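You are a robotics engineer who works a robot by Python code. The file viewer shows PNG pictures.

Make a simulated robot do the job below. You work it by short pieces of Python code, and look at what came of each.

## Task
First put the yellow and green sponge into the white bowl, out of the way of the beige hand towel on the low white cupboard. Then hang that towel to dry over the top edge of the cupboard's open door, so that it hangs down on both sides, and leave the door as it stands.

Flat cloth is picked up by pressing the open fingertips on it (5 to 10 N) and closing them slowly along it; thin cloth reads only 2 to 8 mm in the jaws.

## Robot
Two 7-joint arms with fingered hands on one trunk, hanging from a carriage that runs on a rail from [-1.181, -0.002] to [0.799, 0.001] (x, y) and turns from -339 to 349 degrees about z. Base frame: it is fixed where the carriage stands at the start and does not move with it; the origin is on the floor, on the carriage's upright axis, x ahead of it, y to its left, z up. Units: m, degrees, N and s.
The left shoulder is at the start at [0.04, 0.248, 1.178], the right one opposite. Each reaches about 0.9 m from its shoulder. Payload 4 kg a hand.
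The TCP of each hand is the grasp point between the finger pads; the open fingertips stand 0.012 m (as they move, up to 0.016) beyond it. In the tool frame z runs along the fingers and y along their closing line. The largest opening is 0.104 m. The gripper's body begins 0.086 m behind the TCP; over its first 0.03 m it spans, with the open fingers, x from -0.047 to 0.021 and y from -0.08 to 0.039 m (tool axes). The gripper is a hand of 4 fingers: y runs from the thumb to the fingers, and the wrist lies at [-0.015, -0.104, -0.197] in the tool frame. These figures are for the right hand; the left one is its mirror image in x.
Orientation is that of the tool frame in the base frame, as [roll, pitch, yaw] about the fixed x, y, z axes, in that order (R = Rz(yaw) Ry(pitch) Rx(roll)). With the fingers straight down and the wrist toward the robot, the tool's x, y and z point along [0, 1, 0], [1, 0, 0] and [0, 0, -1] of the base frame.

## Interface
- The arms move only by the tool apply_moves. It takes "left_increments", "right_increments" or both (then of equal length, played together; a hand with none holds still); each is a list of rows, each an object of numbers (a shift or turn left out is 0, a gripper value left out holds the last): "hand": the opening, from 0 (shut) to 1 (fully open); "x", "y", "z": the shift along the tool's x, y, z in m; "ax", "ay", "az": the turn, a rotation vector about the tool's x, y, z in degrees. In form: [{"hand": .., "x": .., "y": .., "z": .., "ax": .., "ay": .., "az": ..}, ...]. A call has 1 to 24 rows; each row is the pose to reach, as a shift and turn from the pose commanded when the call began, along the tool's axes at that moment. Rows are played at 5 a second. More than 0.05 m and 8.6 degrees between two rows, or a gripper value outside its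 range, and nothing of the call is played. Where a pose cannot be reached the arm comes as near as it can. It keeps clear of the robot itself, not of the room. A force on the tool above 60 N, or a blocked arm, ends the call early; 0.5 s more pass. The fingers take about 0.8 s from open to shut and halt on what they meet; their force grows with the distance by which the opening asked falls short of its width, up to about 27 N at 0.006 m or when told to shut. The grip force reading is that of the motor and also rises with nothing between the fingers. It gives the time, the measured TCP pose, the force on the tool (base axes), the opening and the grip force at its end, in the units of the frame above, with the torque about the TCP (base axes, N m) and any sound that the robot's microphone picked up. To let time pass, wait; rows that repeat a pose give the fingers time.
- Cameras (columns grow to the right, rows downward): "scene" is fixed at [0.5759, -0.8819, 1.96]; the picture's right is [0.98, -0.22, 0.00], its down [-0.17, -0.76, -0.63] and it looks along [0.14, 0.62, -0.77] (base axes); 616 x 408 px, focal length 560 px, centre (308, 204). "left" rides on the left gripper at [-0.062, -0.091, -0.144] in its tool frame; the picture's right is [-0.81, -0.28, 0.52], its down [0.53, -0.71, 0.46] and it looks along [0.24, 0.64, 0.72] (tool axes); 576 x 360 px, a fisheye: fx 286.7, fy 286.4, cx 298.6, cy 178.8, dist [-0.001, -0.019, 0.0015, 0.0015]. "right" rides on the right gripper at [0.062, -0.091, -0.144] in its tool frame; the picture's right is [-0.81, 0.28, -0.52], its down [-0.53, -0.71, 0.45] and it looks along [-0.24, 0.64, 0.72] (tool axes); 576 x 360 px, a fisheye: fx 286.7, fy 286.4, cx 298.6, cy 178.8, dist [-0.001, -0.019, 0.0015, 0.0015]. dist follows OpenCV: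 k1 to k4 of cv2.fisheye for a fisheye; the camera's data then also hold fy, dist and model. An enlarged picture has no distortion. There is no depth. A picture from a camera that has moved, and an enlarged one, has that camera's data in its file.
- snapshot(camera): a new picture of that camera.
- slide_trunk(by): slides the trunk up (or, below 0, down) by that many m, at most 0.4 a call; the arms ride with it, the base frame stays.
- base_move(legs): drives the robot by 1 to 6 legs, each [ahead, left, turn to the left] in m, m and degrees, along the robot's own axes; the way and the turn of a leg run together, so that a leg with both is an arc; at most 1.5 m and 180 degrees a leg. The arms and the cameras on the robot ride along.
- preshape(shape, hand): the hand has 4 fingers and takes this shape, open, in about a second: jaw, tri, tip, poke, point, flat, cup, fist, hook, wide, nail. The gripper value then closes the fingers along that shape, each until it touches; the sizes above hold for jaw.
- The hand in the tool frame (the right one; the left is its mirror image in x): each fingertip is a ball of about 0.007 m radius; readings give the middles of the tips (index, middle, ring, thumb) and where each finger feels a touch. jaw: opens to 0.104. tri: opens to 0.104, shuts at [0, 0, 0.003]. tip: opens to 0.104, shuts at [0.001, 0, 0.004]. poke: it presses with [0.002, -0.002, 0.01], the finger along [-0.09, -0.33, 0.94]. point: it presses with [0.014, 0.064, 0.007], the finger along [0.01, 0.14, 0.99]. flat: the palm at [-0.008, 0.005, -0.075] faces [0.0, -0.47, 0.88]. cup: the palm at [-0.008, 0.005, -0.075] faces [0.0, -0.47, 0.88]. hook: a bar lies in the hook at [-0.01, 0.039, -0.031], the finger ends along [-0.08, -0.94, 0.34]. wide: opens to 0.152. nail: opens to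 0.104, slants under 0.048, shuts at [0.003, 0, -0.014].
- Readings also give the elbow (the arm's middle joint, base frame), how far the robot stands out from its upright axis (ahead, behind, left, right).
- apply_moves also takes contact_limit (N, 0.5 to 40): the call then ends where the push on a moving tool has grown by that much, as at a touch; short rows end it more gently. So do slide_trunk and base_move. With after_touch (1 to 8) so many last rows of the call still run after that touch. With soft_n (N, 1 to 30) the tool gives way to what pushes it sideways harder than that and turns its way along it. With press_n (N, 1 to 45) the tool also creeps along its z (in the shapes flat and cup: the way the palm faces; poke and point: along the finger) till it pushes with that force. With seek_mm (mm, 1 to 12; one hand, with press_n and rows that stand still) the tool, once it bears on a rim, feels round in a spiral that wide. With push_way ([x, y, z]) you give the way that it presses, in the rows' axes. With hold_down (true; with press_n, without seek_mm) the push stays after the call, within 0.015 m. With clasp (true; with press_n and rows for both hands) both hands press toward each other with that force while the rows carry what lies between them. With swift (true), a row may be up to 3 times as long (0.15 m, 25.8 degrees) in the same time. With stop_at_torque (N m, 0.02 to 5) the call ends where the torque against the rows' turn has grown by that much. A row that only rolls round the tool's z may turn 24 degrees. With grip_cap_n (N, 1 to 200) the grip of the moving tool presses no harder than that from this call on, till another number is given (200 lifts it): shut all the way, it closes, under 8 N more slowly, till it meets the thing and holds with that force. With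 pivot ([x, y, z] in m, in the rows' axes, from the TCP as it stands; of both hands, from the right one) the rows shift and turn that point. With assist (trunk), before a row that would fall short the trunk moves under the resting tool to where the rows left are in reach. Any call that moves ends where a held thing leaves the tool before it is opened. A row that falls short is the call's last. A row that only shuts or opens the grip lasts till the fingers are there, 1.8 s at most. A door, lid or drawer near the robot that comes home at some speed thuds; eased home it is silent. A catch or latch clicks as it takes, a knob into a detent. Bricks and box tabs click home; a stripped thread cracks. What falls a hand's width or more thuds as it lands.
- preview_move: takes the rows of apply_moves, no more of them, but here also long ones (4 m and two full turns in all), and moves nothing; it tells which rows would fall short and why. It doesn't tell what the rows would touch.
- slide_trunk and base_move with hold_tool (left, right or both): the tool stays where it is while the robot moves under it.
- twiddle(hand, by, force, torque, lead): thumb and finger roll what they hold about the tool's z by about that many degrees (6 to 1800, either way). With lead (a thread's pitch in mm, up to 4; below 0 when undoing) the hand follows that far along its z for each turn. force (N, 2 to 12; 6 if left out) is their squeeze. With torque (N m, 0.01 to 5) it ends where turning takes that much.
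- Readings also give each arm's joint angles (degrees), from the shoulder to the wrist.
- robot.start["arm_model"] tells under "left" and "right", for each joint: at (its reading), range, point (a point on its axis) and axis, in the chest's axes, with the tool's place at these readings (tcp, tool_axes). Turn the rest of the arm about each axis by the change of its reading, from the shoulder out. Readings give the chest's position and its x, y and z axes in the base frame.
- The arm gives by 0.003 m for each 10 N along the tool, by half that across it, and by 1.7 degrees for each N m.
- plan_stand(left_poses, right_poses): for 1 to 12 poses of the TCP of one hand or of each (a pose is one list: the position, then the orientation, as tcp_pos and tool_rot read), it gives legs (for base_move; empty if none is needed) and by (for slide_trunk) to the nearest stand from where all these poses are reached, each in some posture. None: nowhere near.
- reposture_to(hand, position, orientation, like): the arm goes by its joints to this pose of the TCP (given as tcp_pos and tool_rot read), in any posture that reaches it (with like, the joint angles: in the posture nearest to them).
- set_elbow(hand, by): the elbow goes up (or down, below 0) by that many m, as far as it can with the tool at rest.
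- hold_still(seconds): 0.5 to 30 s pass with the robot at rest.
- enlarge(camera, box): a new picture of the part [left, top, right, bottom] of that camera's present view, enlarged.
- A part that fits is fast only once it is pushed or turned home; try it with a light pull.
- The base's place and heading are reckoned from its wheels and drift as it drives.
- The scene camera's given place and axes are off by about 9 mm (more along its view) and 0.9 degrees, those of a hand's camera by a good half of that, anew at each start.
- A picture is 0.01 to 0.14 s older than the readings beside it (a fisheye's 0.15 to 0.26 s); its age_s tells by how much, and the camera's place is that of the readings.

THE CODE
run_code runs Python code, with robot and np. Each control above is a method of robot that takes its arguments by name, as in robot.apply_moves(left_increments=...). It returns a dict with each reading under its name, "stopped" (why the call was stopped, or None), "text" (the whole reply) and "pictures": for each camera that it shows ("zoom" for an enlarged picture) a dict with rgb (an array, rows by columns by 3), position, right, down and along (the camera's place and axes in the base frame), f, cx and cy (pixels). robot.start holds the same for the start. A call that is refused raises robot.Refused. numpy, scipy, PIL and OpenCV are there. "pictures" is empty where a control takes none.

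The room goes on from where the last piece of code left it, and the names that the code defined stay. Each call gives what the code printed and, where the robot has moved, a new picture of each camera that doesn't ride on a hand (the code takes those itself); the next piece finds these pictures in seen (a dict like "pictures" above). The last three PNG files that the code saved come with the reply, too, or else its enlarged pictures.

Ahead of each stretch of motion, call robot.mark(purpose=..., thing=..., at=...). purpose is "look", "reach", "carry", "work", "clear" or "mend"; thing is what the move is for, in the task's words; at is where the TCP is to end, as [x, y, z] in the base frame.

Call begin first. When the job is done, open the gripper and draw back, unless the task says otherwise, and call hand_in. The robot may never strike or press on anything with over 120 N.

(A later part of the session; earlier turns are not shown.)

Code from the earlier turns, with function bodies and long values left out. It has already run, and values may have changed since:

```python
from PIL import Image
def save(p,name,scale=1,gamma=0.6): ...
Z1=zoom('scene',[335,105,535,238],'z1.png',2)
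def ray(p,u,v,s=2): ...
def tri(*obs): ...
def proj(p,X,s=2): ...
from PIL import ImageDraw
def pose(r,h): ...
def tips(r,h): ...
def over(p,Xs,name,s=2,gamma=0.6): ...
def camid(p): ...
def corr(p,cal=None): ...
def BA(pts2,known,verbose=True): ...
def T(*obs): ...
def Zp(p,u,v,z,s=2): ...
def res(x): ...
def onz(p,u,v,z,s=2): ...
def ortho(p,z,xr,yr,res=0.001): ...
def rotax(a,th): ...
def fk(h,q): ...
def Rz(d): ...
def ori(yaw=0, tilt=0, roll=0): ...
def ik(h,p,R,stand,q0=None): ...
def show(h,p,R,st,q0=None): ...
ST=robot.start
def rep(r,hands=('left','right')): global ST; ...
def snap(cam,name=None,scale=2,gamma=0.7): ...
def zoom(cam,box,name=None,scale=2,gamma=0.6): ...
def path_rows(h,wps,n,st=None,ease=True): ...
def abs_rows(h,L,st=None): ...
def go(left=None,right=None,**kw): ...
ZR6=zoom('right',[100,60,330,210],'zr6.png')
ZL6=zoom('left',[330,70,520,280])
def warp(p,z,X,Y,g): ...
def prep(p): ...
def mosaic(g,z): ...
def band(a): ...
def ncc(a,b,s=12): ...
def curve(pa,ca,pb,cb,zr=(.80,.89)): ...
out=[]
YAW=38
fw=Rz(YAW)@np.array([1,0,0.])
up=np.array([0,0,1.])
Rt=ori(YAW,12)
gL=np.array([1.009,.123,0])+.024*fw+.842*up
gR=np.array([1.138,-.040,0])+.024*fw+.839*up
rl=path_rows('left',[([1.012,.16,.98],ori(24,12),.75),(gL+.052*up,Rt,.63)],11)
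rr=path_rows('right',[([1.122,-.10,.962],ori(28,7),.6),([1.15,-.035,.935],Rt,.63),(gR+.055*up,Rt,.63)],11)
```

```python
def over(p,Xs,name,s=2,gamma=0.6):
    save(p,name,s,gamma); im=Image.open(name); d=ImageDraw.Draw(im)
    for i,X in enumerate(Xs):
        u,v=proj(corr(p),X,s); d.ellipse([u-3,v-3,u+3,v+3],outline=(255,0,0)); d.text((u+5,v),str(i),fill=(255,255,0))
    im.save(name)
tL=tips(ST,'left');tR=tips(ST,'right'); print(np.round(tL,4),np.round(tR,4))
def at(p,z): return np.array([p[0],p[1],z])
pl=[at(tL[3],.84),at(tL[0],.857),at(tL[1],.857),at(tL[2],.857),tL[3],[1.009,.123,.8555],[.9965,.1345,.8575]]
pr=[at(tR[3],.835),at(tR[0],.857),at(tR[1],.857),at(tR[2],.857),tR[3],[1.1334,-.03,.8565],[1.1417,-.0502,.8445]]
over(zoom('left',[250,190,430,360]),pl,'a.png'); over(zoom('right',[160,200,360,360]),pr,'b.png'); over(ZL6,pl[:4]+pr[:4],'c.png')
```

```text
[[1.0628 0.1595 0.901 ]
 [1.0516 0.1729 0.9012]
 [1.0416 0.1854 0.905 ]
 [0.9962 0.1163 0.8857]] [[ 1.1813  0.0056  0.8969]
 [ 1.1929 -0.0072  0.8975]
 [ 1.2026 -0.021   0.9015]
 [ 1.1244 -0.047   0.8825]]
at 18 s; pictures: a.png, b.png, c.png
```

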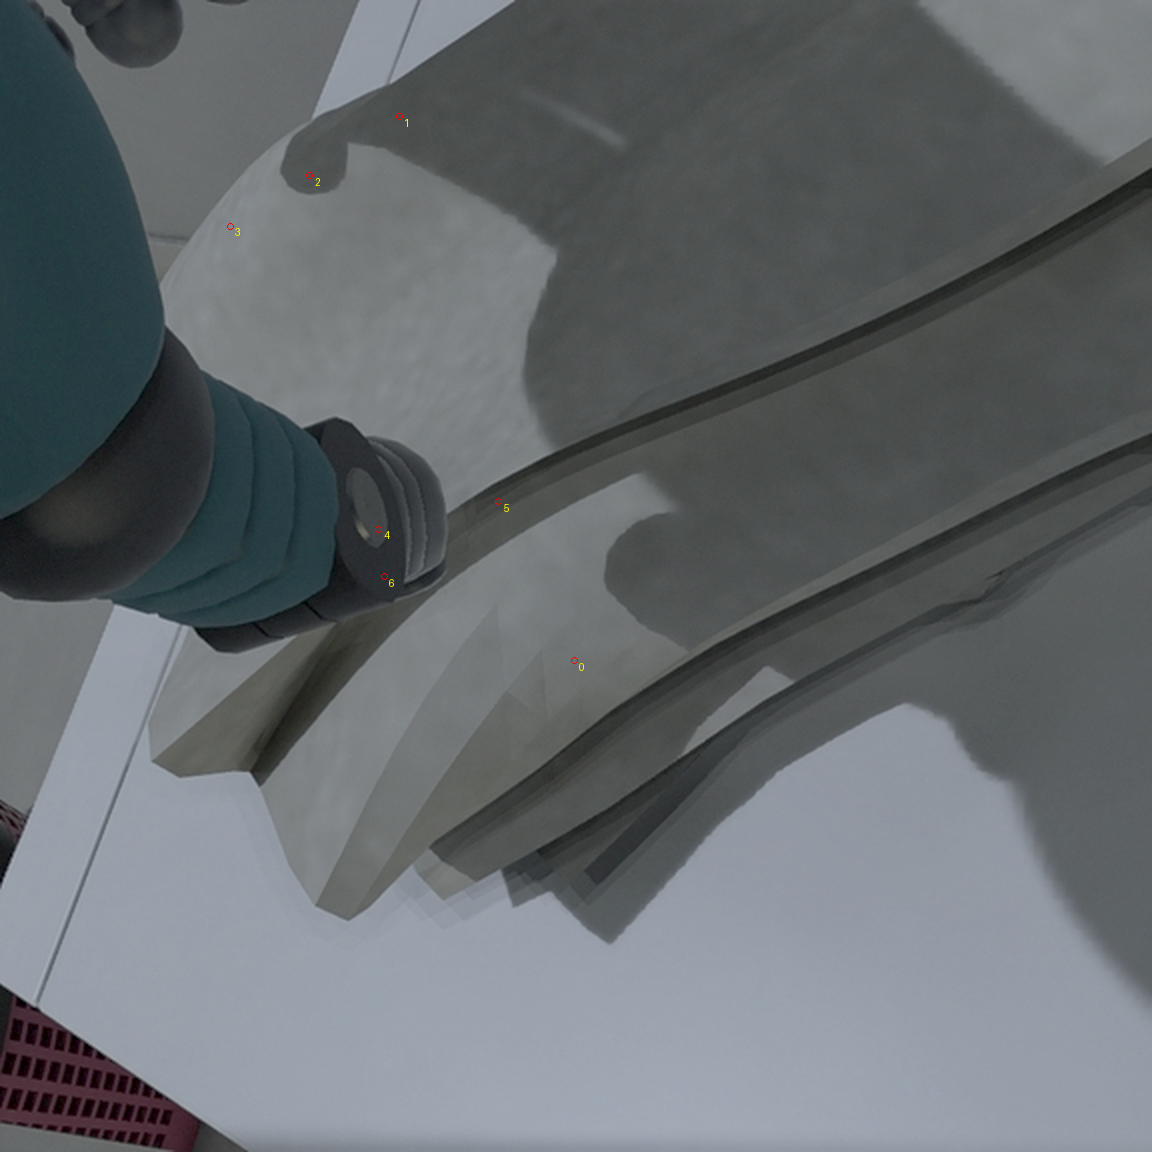

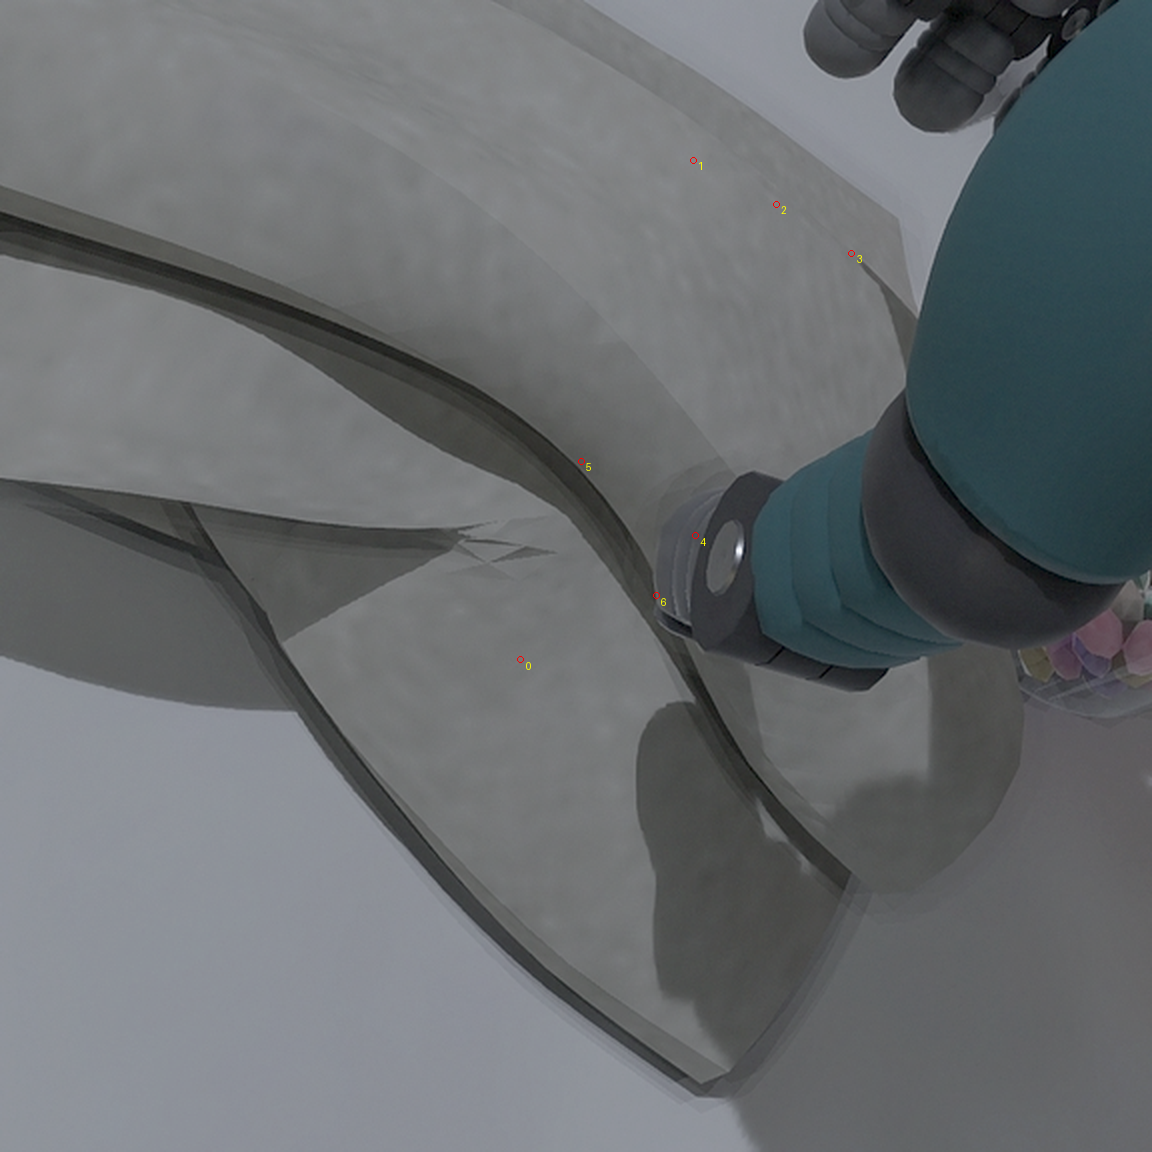

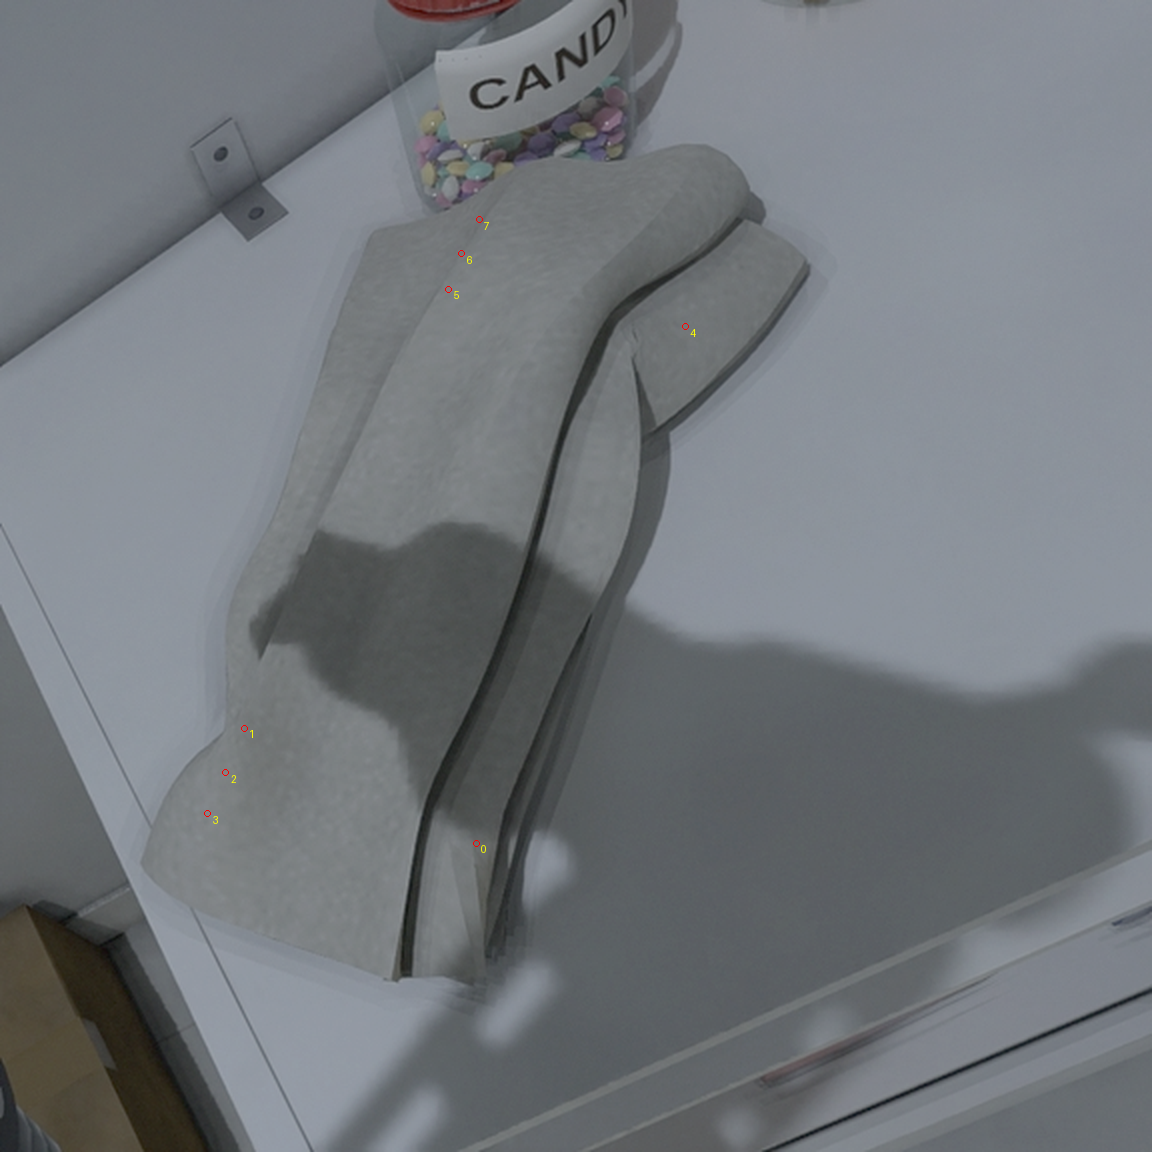

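```python
gL2=gL+.004*fw; gR2=gR+.002*fw
robot.mark(purpose='reach',thing='beige hand towel',at=list(map(float,gR2.round(3))))
r=go(left=path_rows('left',[(gL2,Rt,None)],6),right=path_rows('right',[(gR2,Rt,None)],6))
print(r['text'])
a=zoom('left',[230,130,430,340],'a.png'); b=zoom('right',[160,130,360,340],'b.png'); Z8=zoom('scene',[355,105,535,225],'z8.png')
```

```text
t 19.9 stopped None base [0.4805, 0.0022, 0.3] chest [0.4824, 0.0018, 1.1778]
  left [1.0309, 0.1378, 0.8406] [168.0, 0.3, 128.0] F [0.7, 0.1, 1.4] gap 0.0646 grip 0.0 q [46.2, 27.3, -67.0, 104.9, 3.3, -106.5, 93.3] el [0.7438, 0.3738, 0.9785]
  right [1.1594, -0.0251, 0.8396] [168.4, -0.3, 128.1] F [-0.7, 0.5, 0.5] gap 0.064 grip 0.1 q [44.9, 16.0, -43.9, 75.5, 42.0, -52.4, -2.4] el [0.7629, -0.3166, 0.966]
t: 19.9
left_tcp_pos: [1.0309, 0.1378, 0.8406]
left_tool_rot: [168.0, 0.3, 128.0]
left_ft_force: [0.7, 0.1, 1.4]
left_ft_torque: [-0.01, 0.03, 0.0]
left_finger_gap: 0.0646
left_grip_force: 0.0
left_shape: jaw
left_fingertips: [[-0.0064, 0.0408, 0.0037], [0.0111, 0.0401, 0.0034], [0.0269, 0.0399, -0.0006], [0.0001, -0.0398, 0.0025]]
left_joint angles: [46.2, 27.3, -67.0, 104.9, 3.3, -106.5, 93.3]
left_elbow: [0.7438, 0.3738, 0.9785]
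right_tcp_pos: [1.1594, -0.0251, 0.8396]
right_tool_rot: [168.4, -0.3, 128.1]
right_ft_force: [-0.7, 0.5, 0.5]
right_ft_torque: [0.01, -0.03, 0.02]
right_finger_gap: 0.064
right_grip_force: 0.1
right_shape: jaw
right_fingertips: [[0.006, 0.0383, 0.0041], [-0.0113, 0.0396, 0.0038], [-0.0281, 0.0395, -0.0002], [-0.0001, -0.0402, 0.002]]
right_joint angles: [44.9, 16.0, -43.9, 75.5, 42.0, -52.4, -2.4]
right_elbow: [0.7629, -0.3166, 0.966]
left joints allow a turn about the tool's z of: [270.0, -60.0]
right joints allow a turn about the tool's z of: [70.0, -70.0]
trunk travel left (down, up): [-0.3, 0.463]
robot x, y, heading: [0.4805, 0.0022, 0.3]
stands out: [0.744, 0.094, 0.444, 0.399]
chest position: [0.4824, 0.0018, 1.1778]
chest axes: [[1.0, 0.0027, 0.0001], [-0.0027, 1.0, 0.0], [-0.0001, -0.0001, 1.0]]
at 20 s; pictures: scene, a.png, b.png, z8.png
```

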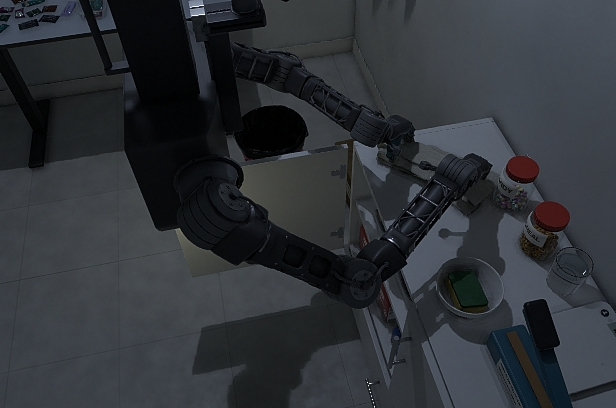

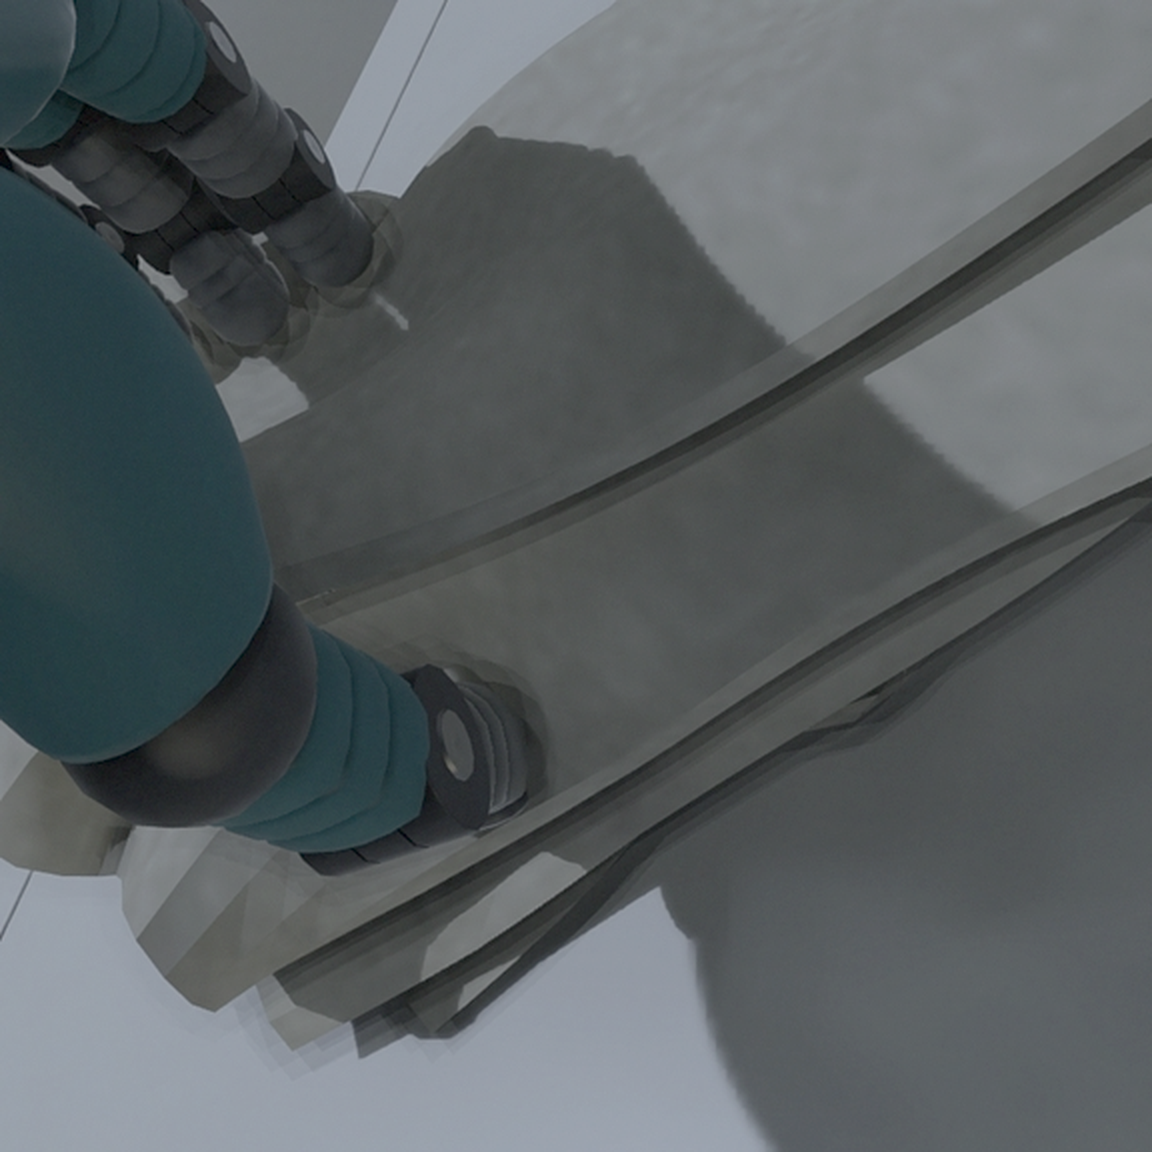

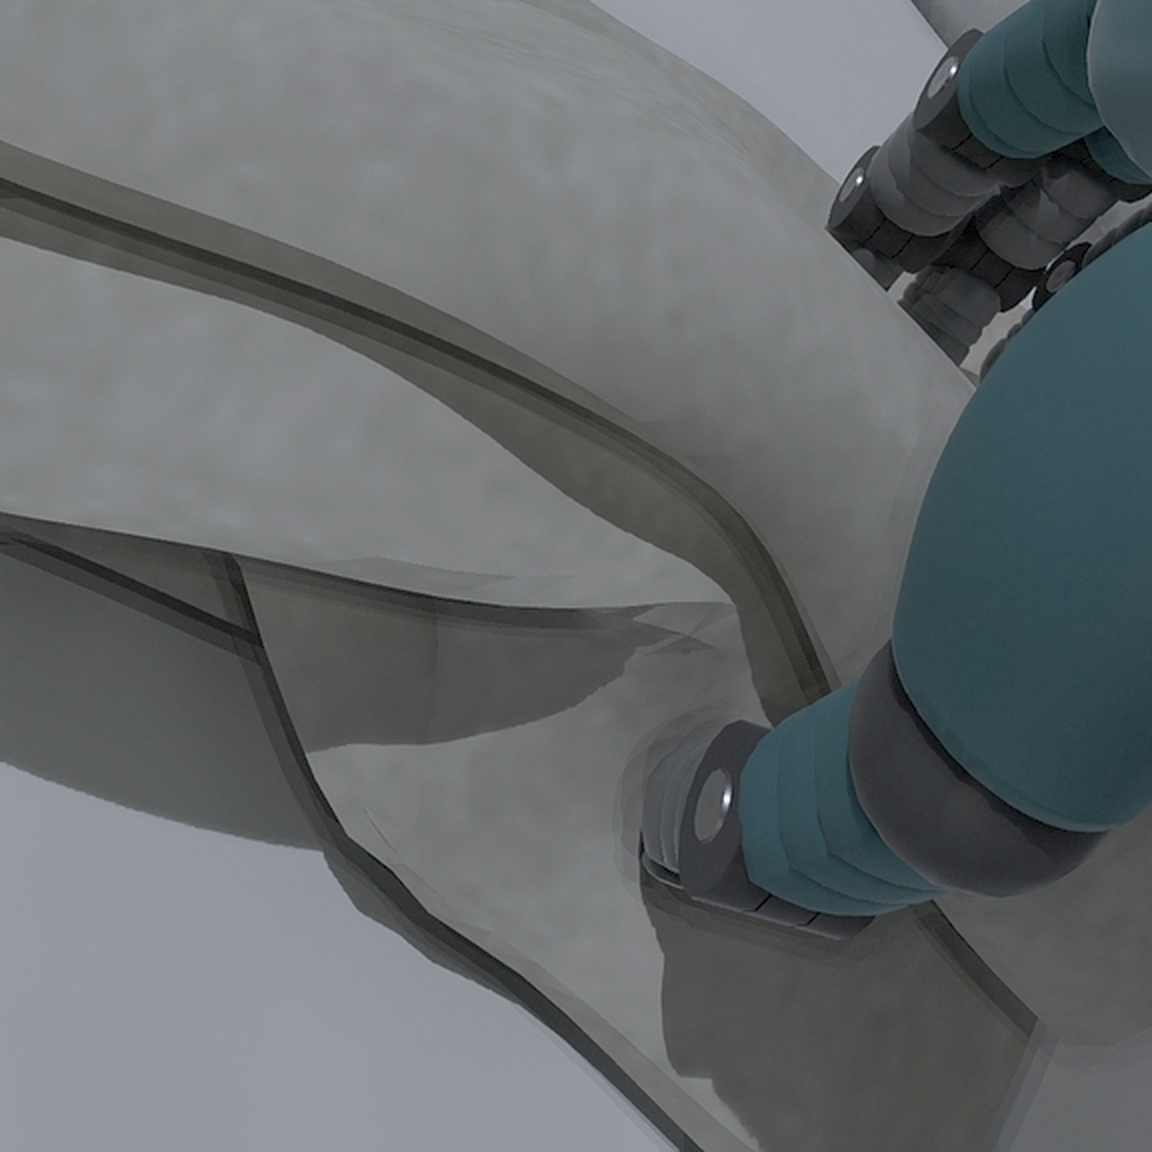

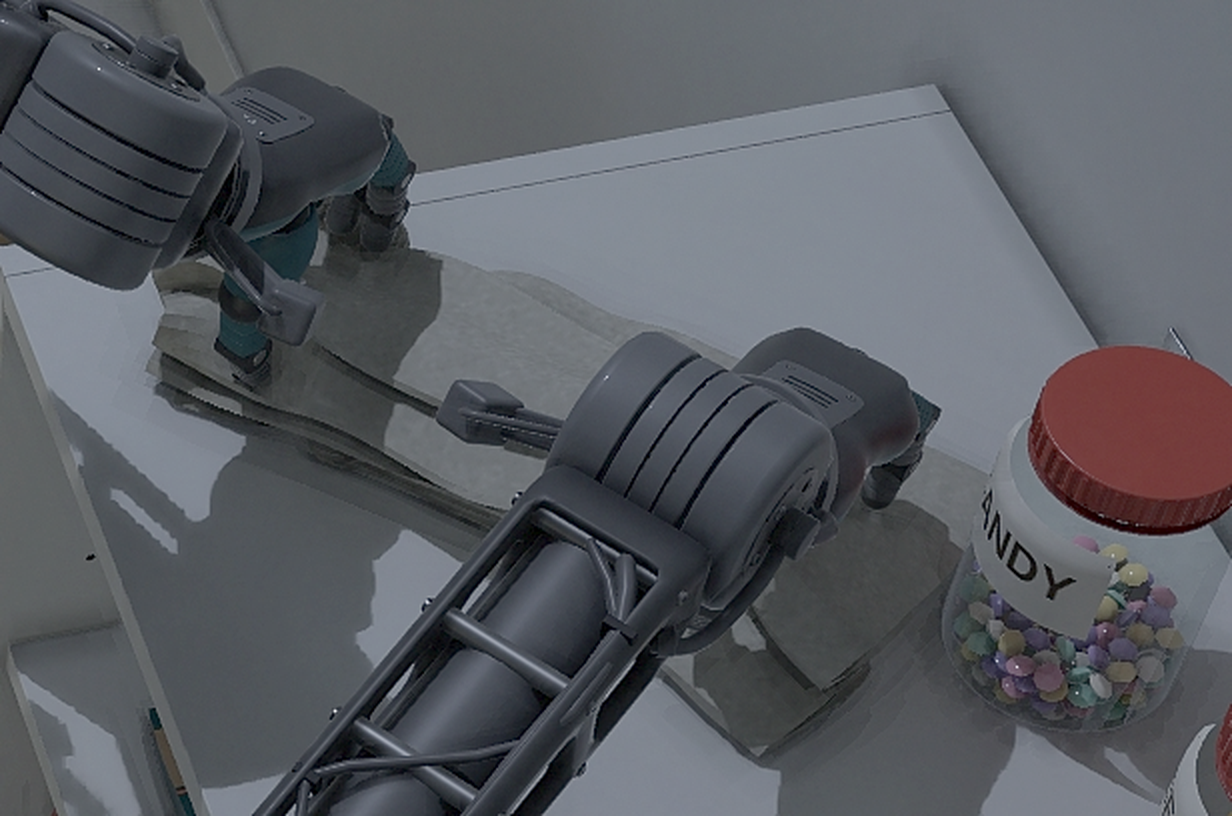

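```python
robot.mark(purpose='work',thing='beige hand towel',at=list(map(float,gR2.round(3))))
pL,RL=pose(ST,'left'); pR,RR=pose(ST,'right')
gs=[.56,.48,.40,.32,.24,.16,.08,0,0,0]
dz=[.003,.005,.005,.005,.005,.005,.005,.005,.005,.005]
r=go(left=abs_rows('left',[(pL-d*up,RL,g) for g,d in zip(gs,dz)]),right=abs_rows('right',[(pR,RR,g) for g in gs]),grip_cap_n=20)
print(r['text'])
a=zoom('left',[230,130,430,340],'a.png'); b=zoom('right',[160,130,360,340],'b.png'); Z8=zoom('scene',[355,105,535,225],'z8.png')
```

```text
t 24.9 stopped None base [0.4805, 0.0022, 0.3] chest [0.4825, 0.0019, 1.1782]
  left [1.0322, 0.138, 0.8368] [167.7, 0.0, 128.0] F [0.3, 0.0, 2.4] gap 0.0082 grip 19.8 q [46.7, 27.5, -68.3, 104.5, 3.4, -106.2, 94.2] el [0.7502, 0.3713, 0.978]
  right [1.1596, -0.025, 0.84] [168.4, -0.3, 128.1] F [0.0, -0.4, 0.2] gap 0.0136 grip 20.1 q [44.9, 16.0, -44.0, 75.5, 41.9, -52.3, -2.4] el [0.7621, -0.3176, 0.9678]
t: 24.9
left_tcp_pos: [1.0322, 0.138, 0.8368]
left_tool_rot: [167.7, 0.0, 128.0]
left_ft_force: [0.3, 0.0, 2.4]
left_mean force: [0.17, -0.14, 2.51]
left_ft_torque: [-0.03, -0.03, -0.01]
left_finger_gap: 0.0082
left_grip_force: 19.8
left_shape: jaw
left_fingertips: [[-0.0065, 0.0098, 0.0032], [0.0111, 0.0097, 0.0035], [0.0277, 0.0083, 0.0013], [-0.0011, -0.008, 0.0006]]
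left_joint angles: [46.7, 27.5, -68.3, 104.5, 3.4, -106.2, 94.2]
left_elbow: [0.7502, 0.3713, 0.978]
right_tcp_pos: [1.1596, -0.025, 0.84]
right_tool_rot: [168.4, -0.3, 128.1]
right_ft_force: [0.0, -0.4, 0.2]
right_mean force: [0.01, 0.18, 0.43]
right_ft_torque: [0.01, -0.03, 0.04]
right_finger_gap: 0.0136
right_grip_force: 20.1
right_shape: jaw
right_fingertips: [[0.0056, 0.0154, 0.0038], [-0.011, 0.0145, 0.0026], [-0.0266, 0.0115, 0.0005], [0.0002, -0.0072, 0.001]]
right_joint angles: [44.9, 16.0, -44.0, 75.5, 41.9, -52.3, -2.4]
right_elbow: [0.7621, -0.3176, 0.9678]
left joints allow a turn about the tool's z of: [270.0, -60.0]
right joints allow a turn about the tool's z of: [80.0, -70.0]
trunk travel left (down, up): [-0.3, 0.463]
robot x, y, heading: [0.4805, 0.0022, 0.3]
stands out: [0.731, 0.094, 0.445, 0.399]
chest position: [0.4825, 0.0019, 1.1782]
chest axes: [[1.0, 0.0027, 0.0002], [-0.0027, 1.0, 0.0001], [-0.0002, -0.0001, 1.0]]
at 25 s; pictures: scene, a.png, b.png, z8.png
```

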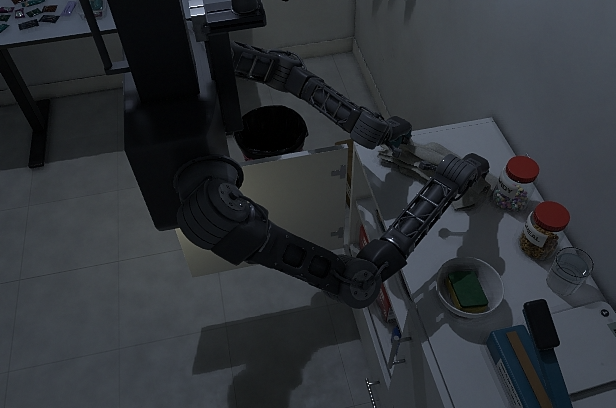

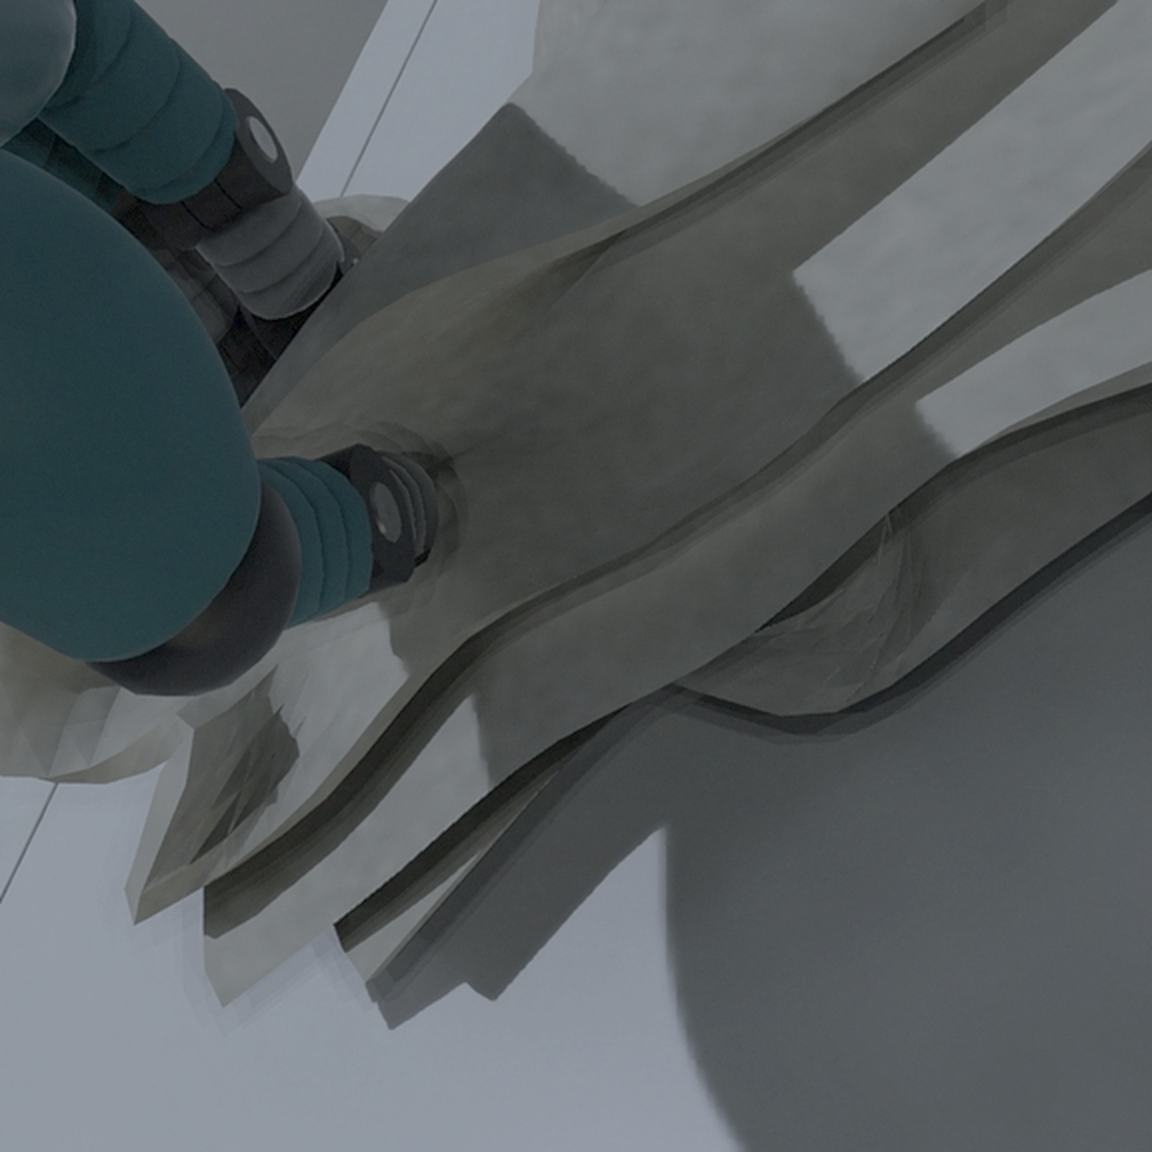

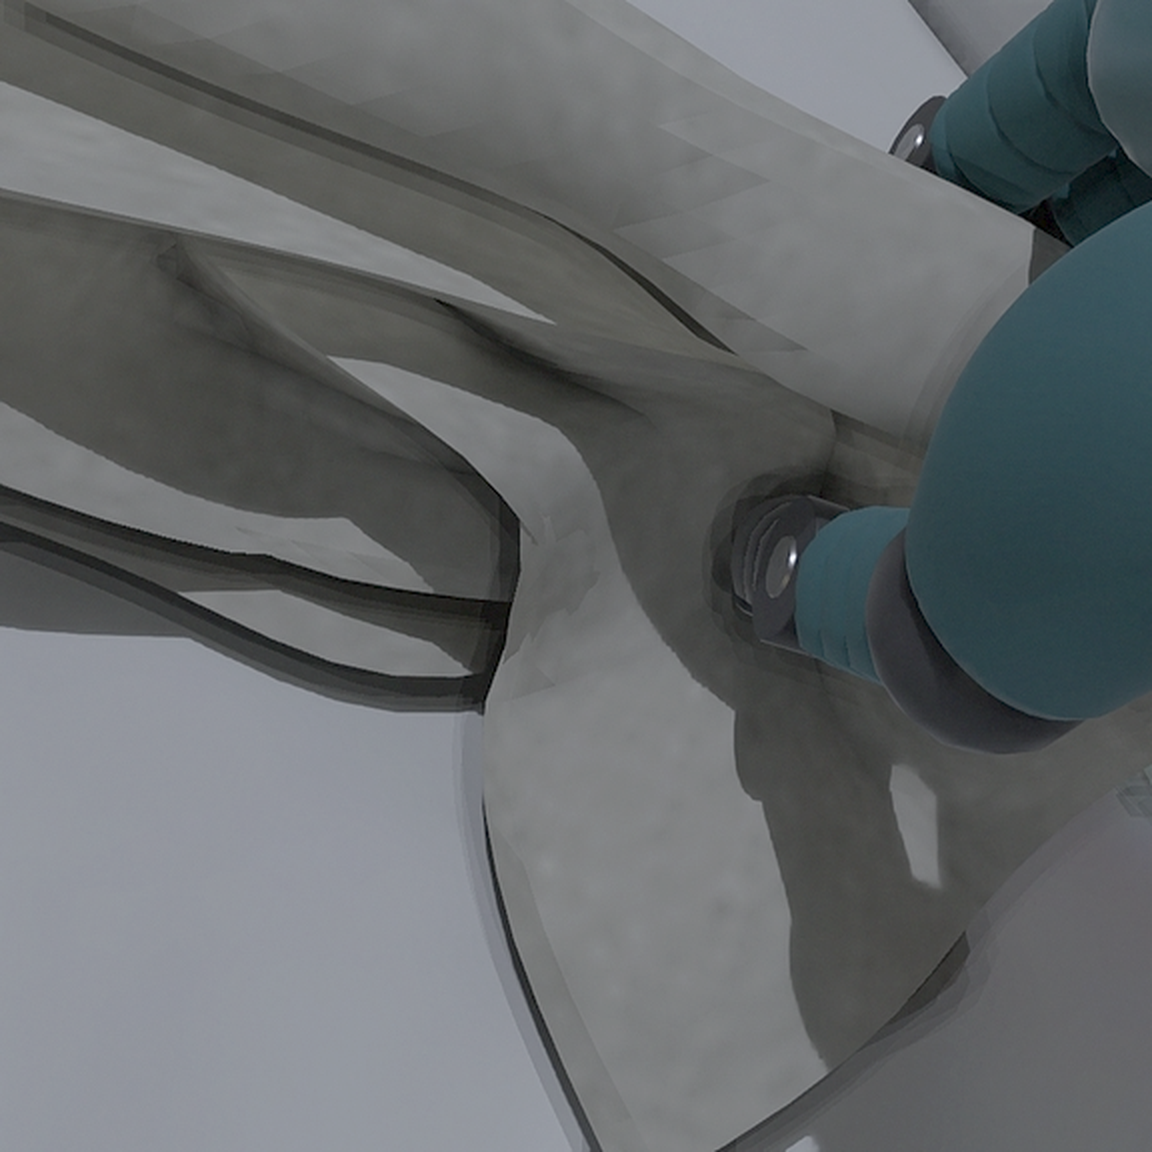

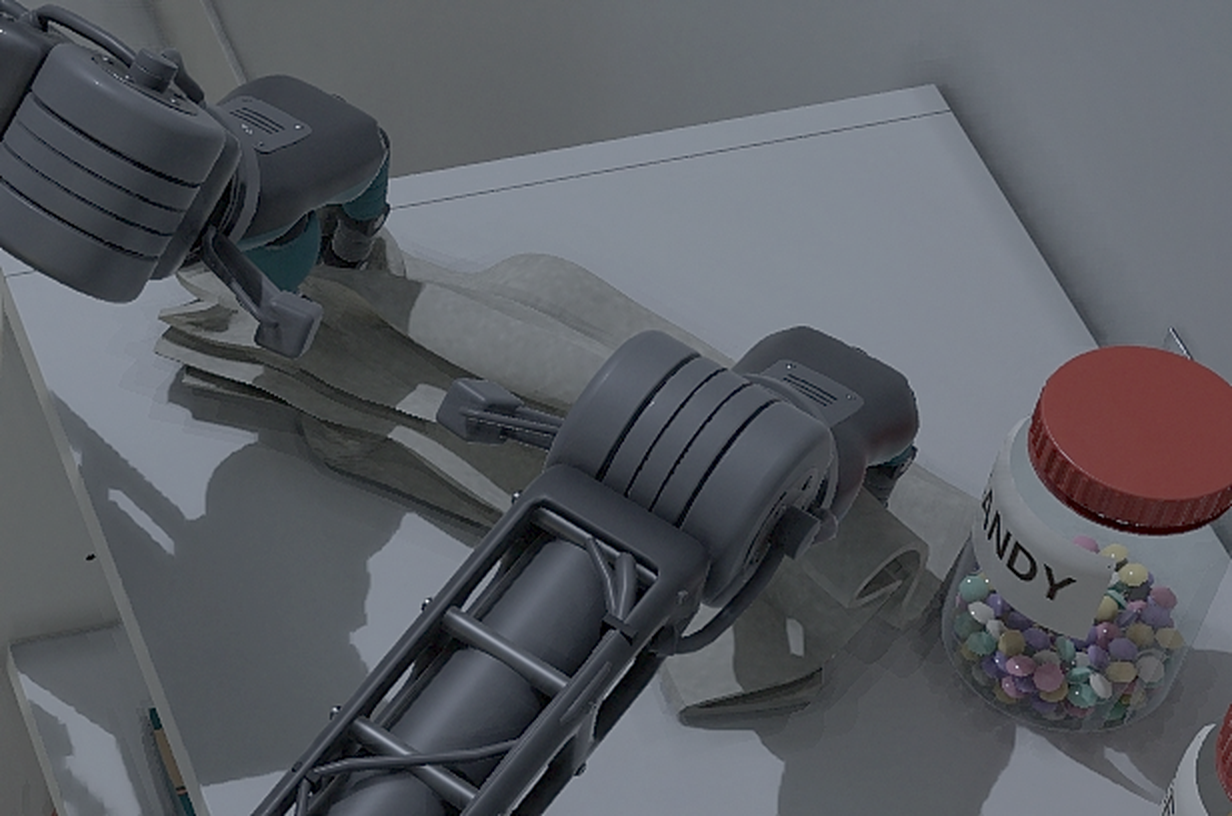

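```python
robot.mark(purpose='carry',thing='beige hand towel',at=[1.16,-0.025,1.22])
r=rep(robot.slide_trunk(by=0.38))
L9=snap('left','l9.png'); R9=snap('right','r9.png'); Z9=zoom('scene',[330,20,616,260],'z9.png')
```

```text
t 30.3 stopped None base [0.4805, 0.0022, 0.3] chest [0.4825, -0.0002, 1.558]
  left [1.0319, 0.1373, 1.2148] [167.7, 0.0, 128.0] F [0.3, 0.2, -0.8] gap 0.0054 grip 20.0 q [46.6, 27.4, -68.3, 104.4, 3.3, -106.1, 94.2] el [0.7465, 0.3755, 1.3584]
  right [1.159, -0.025, 1.2171] [168.5, -0.3, 128.1] F [-0.1, 0.0, -0.7] gap 0.0136 grip 19.9 q [44.9, 16.1, -44.2, 75.4, 42.0, -52.1, -2.3] el [0.7611, -0.3138, 1.3508]
at 31 s; pictures: scene, l9.png, r9.png, z9.png
```

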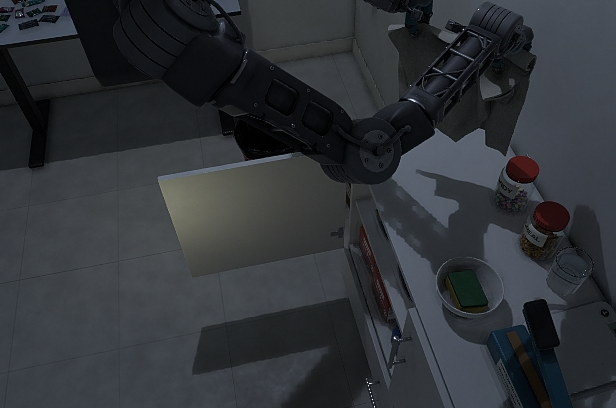

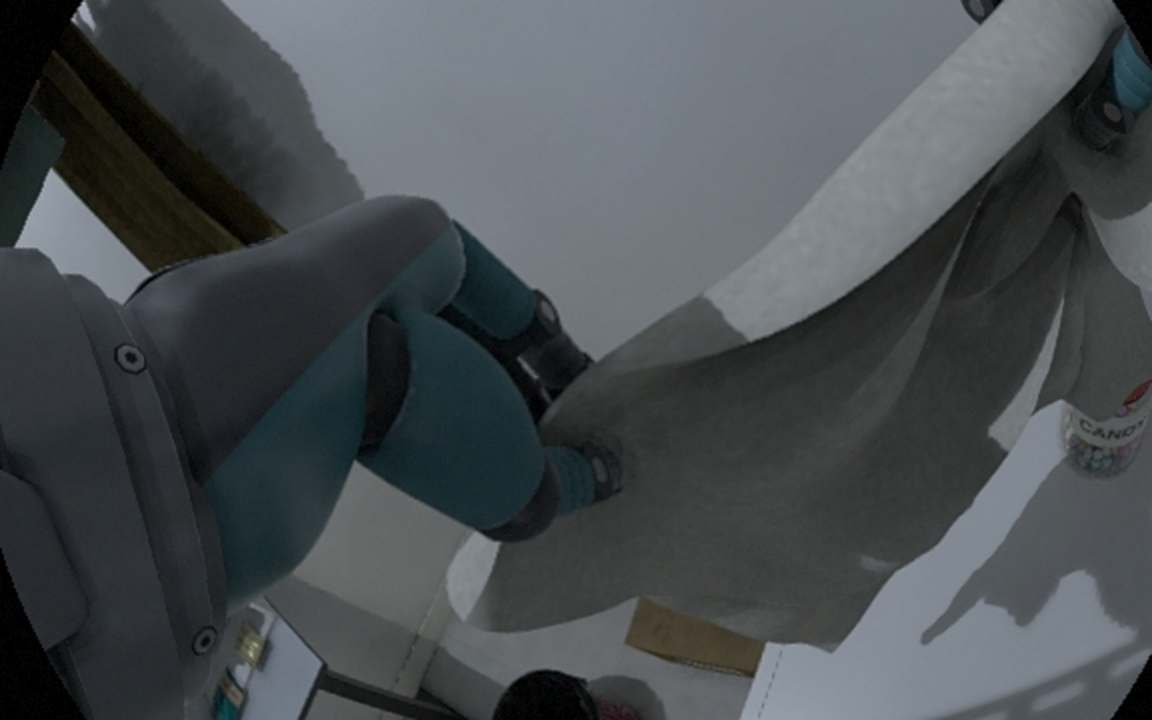

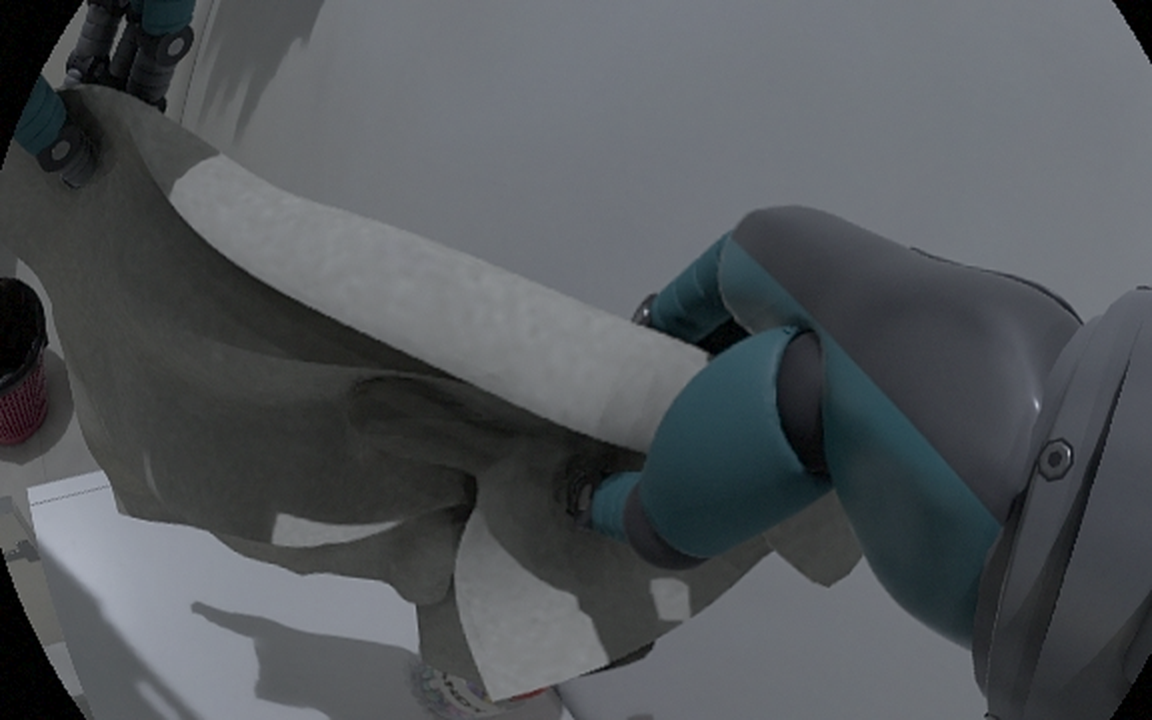

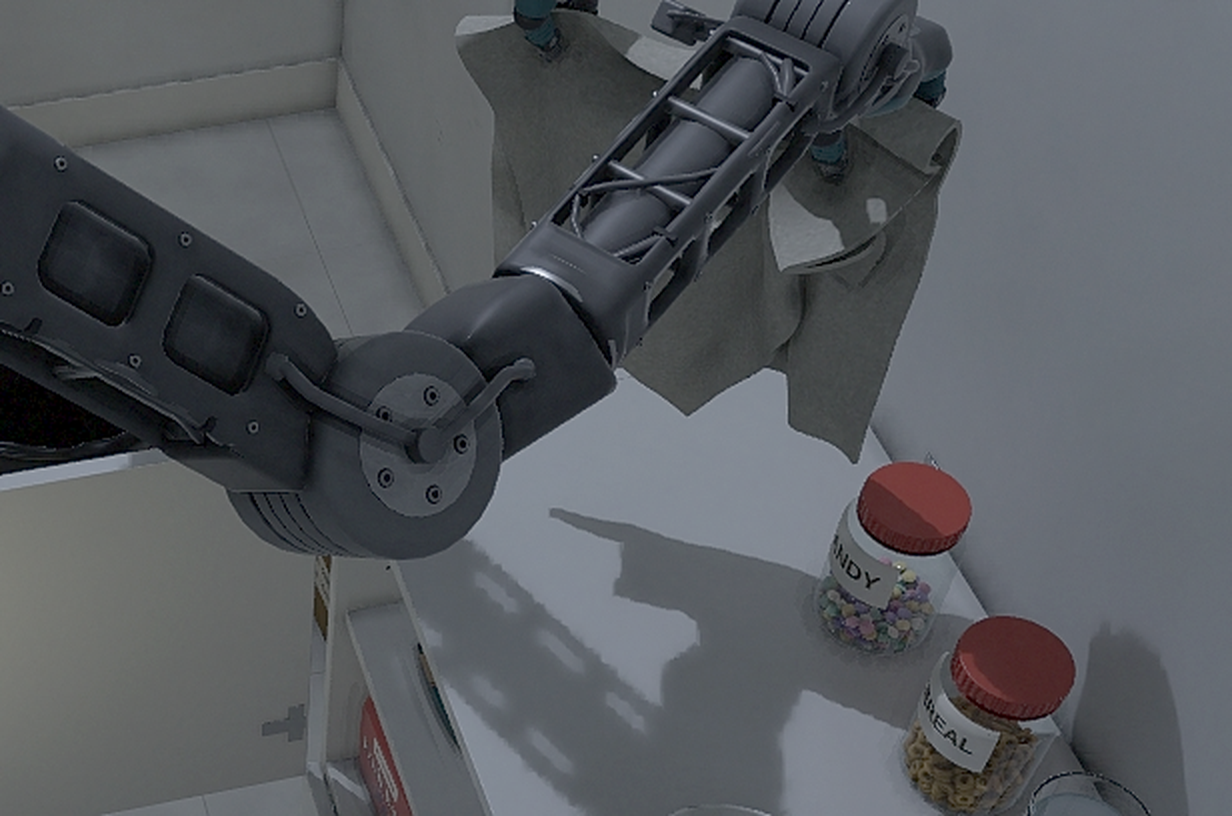

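```python
ZL9=zoom('left',[330,60,576,340],'a.png',2,.45); ZR9=zoom('right',[10,110,340,360],'b.png',2,.45); ZS9=zoom('scene',[380,15,560,165],'c.png',2,.4)
```

```text
at 31 s; pictures: a.png, b.png, c.png
```

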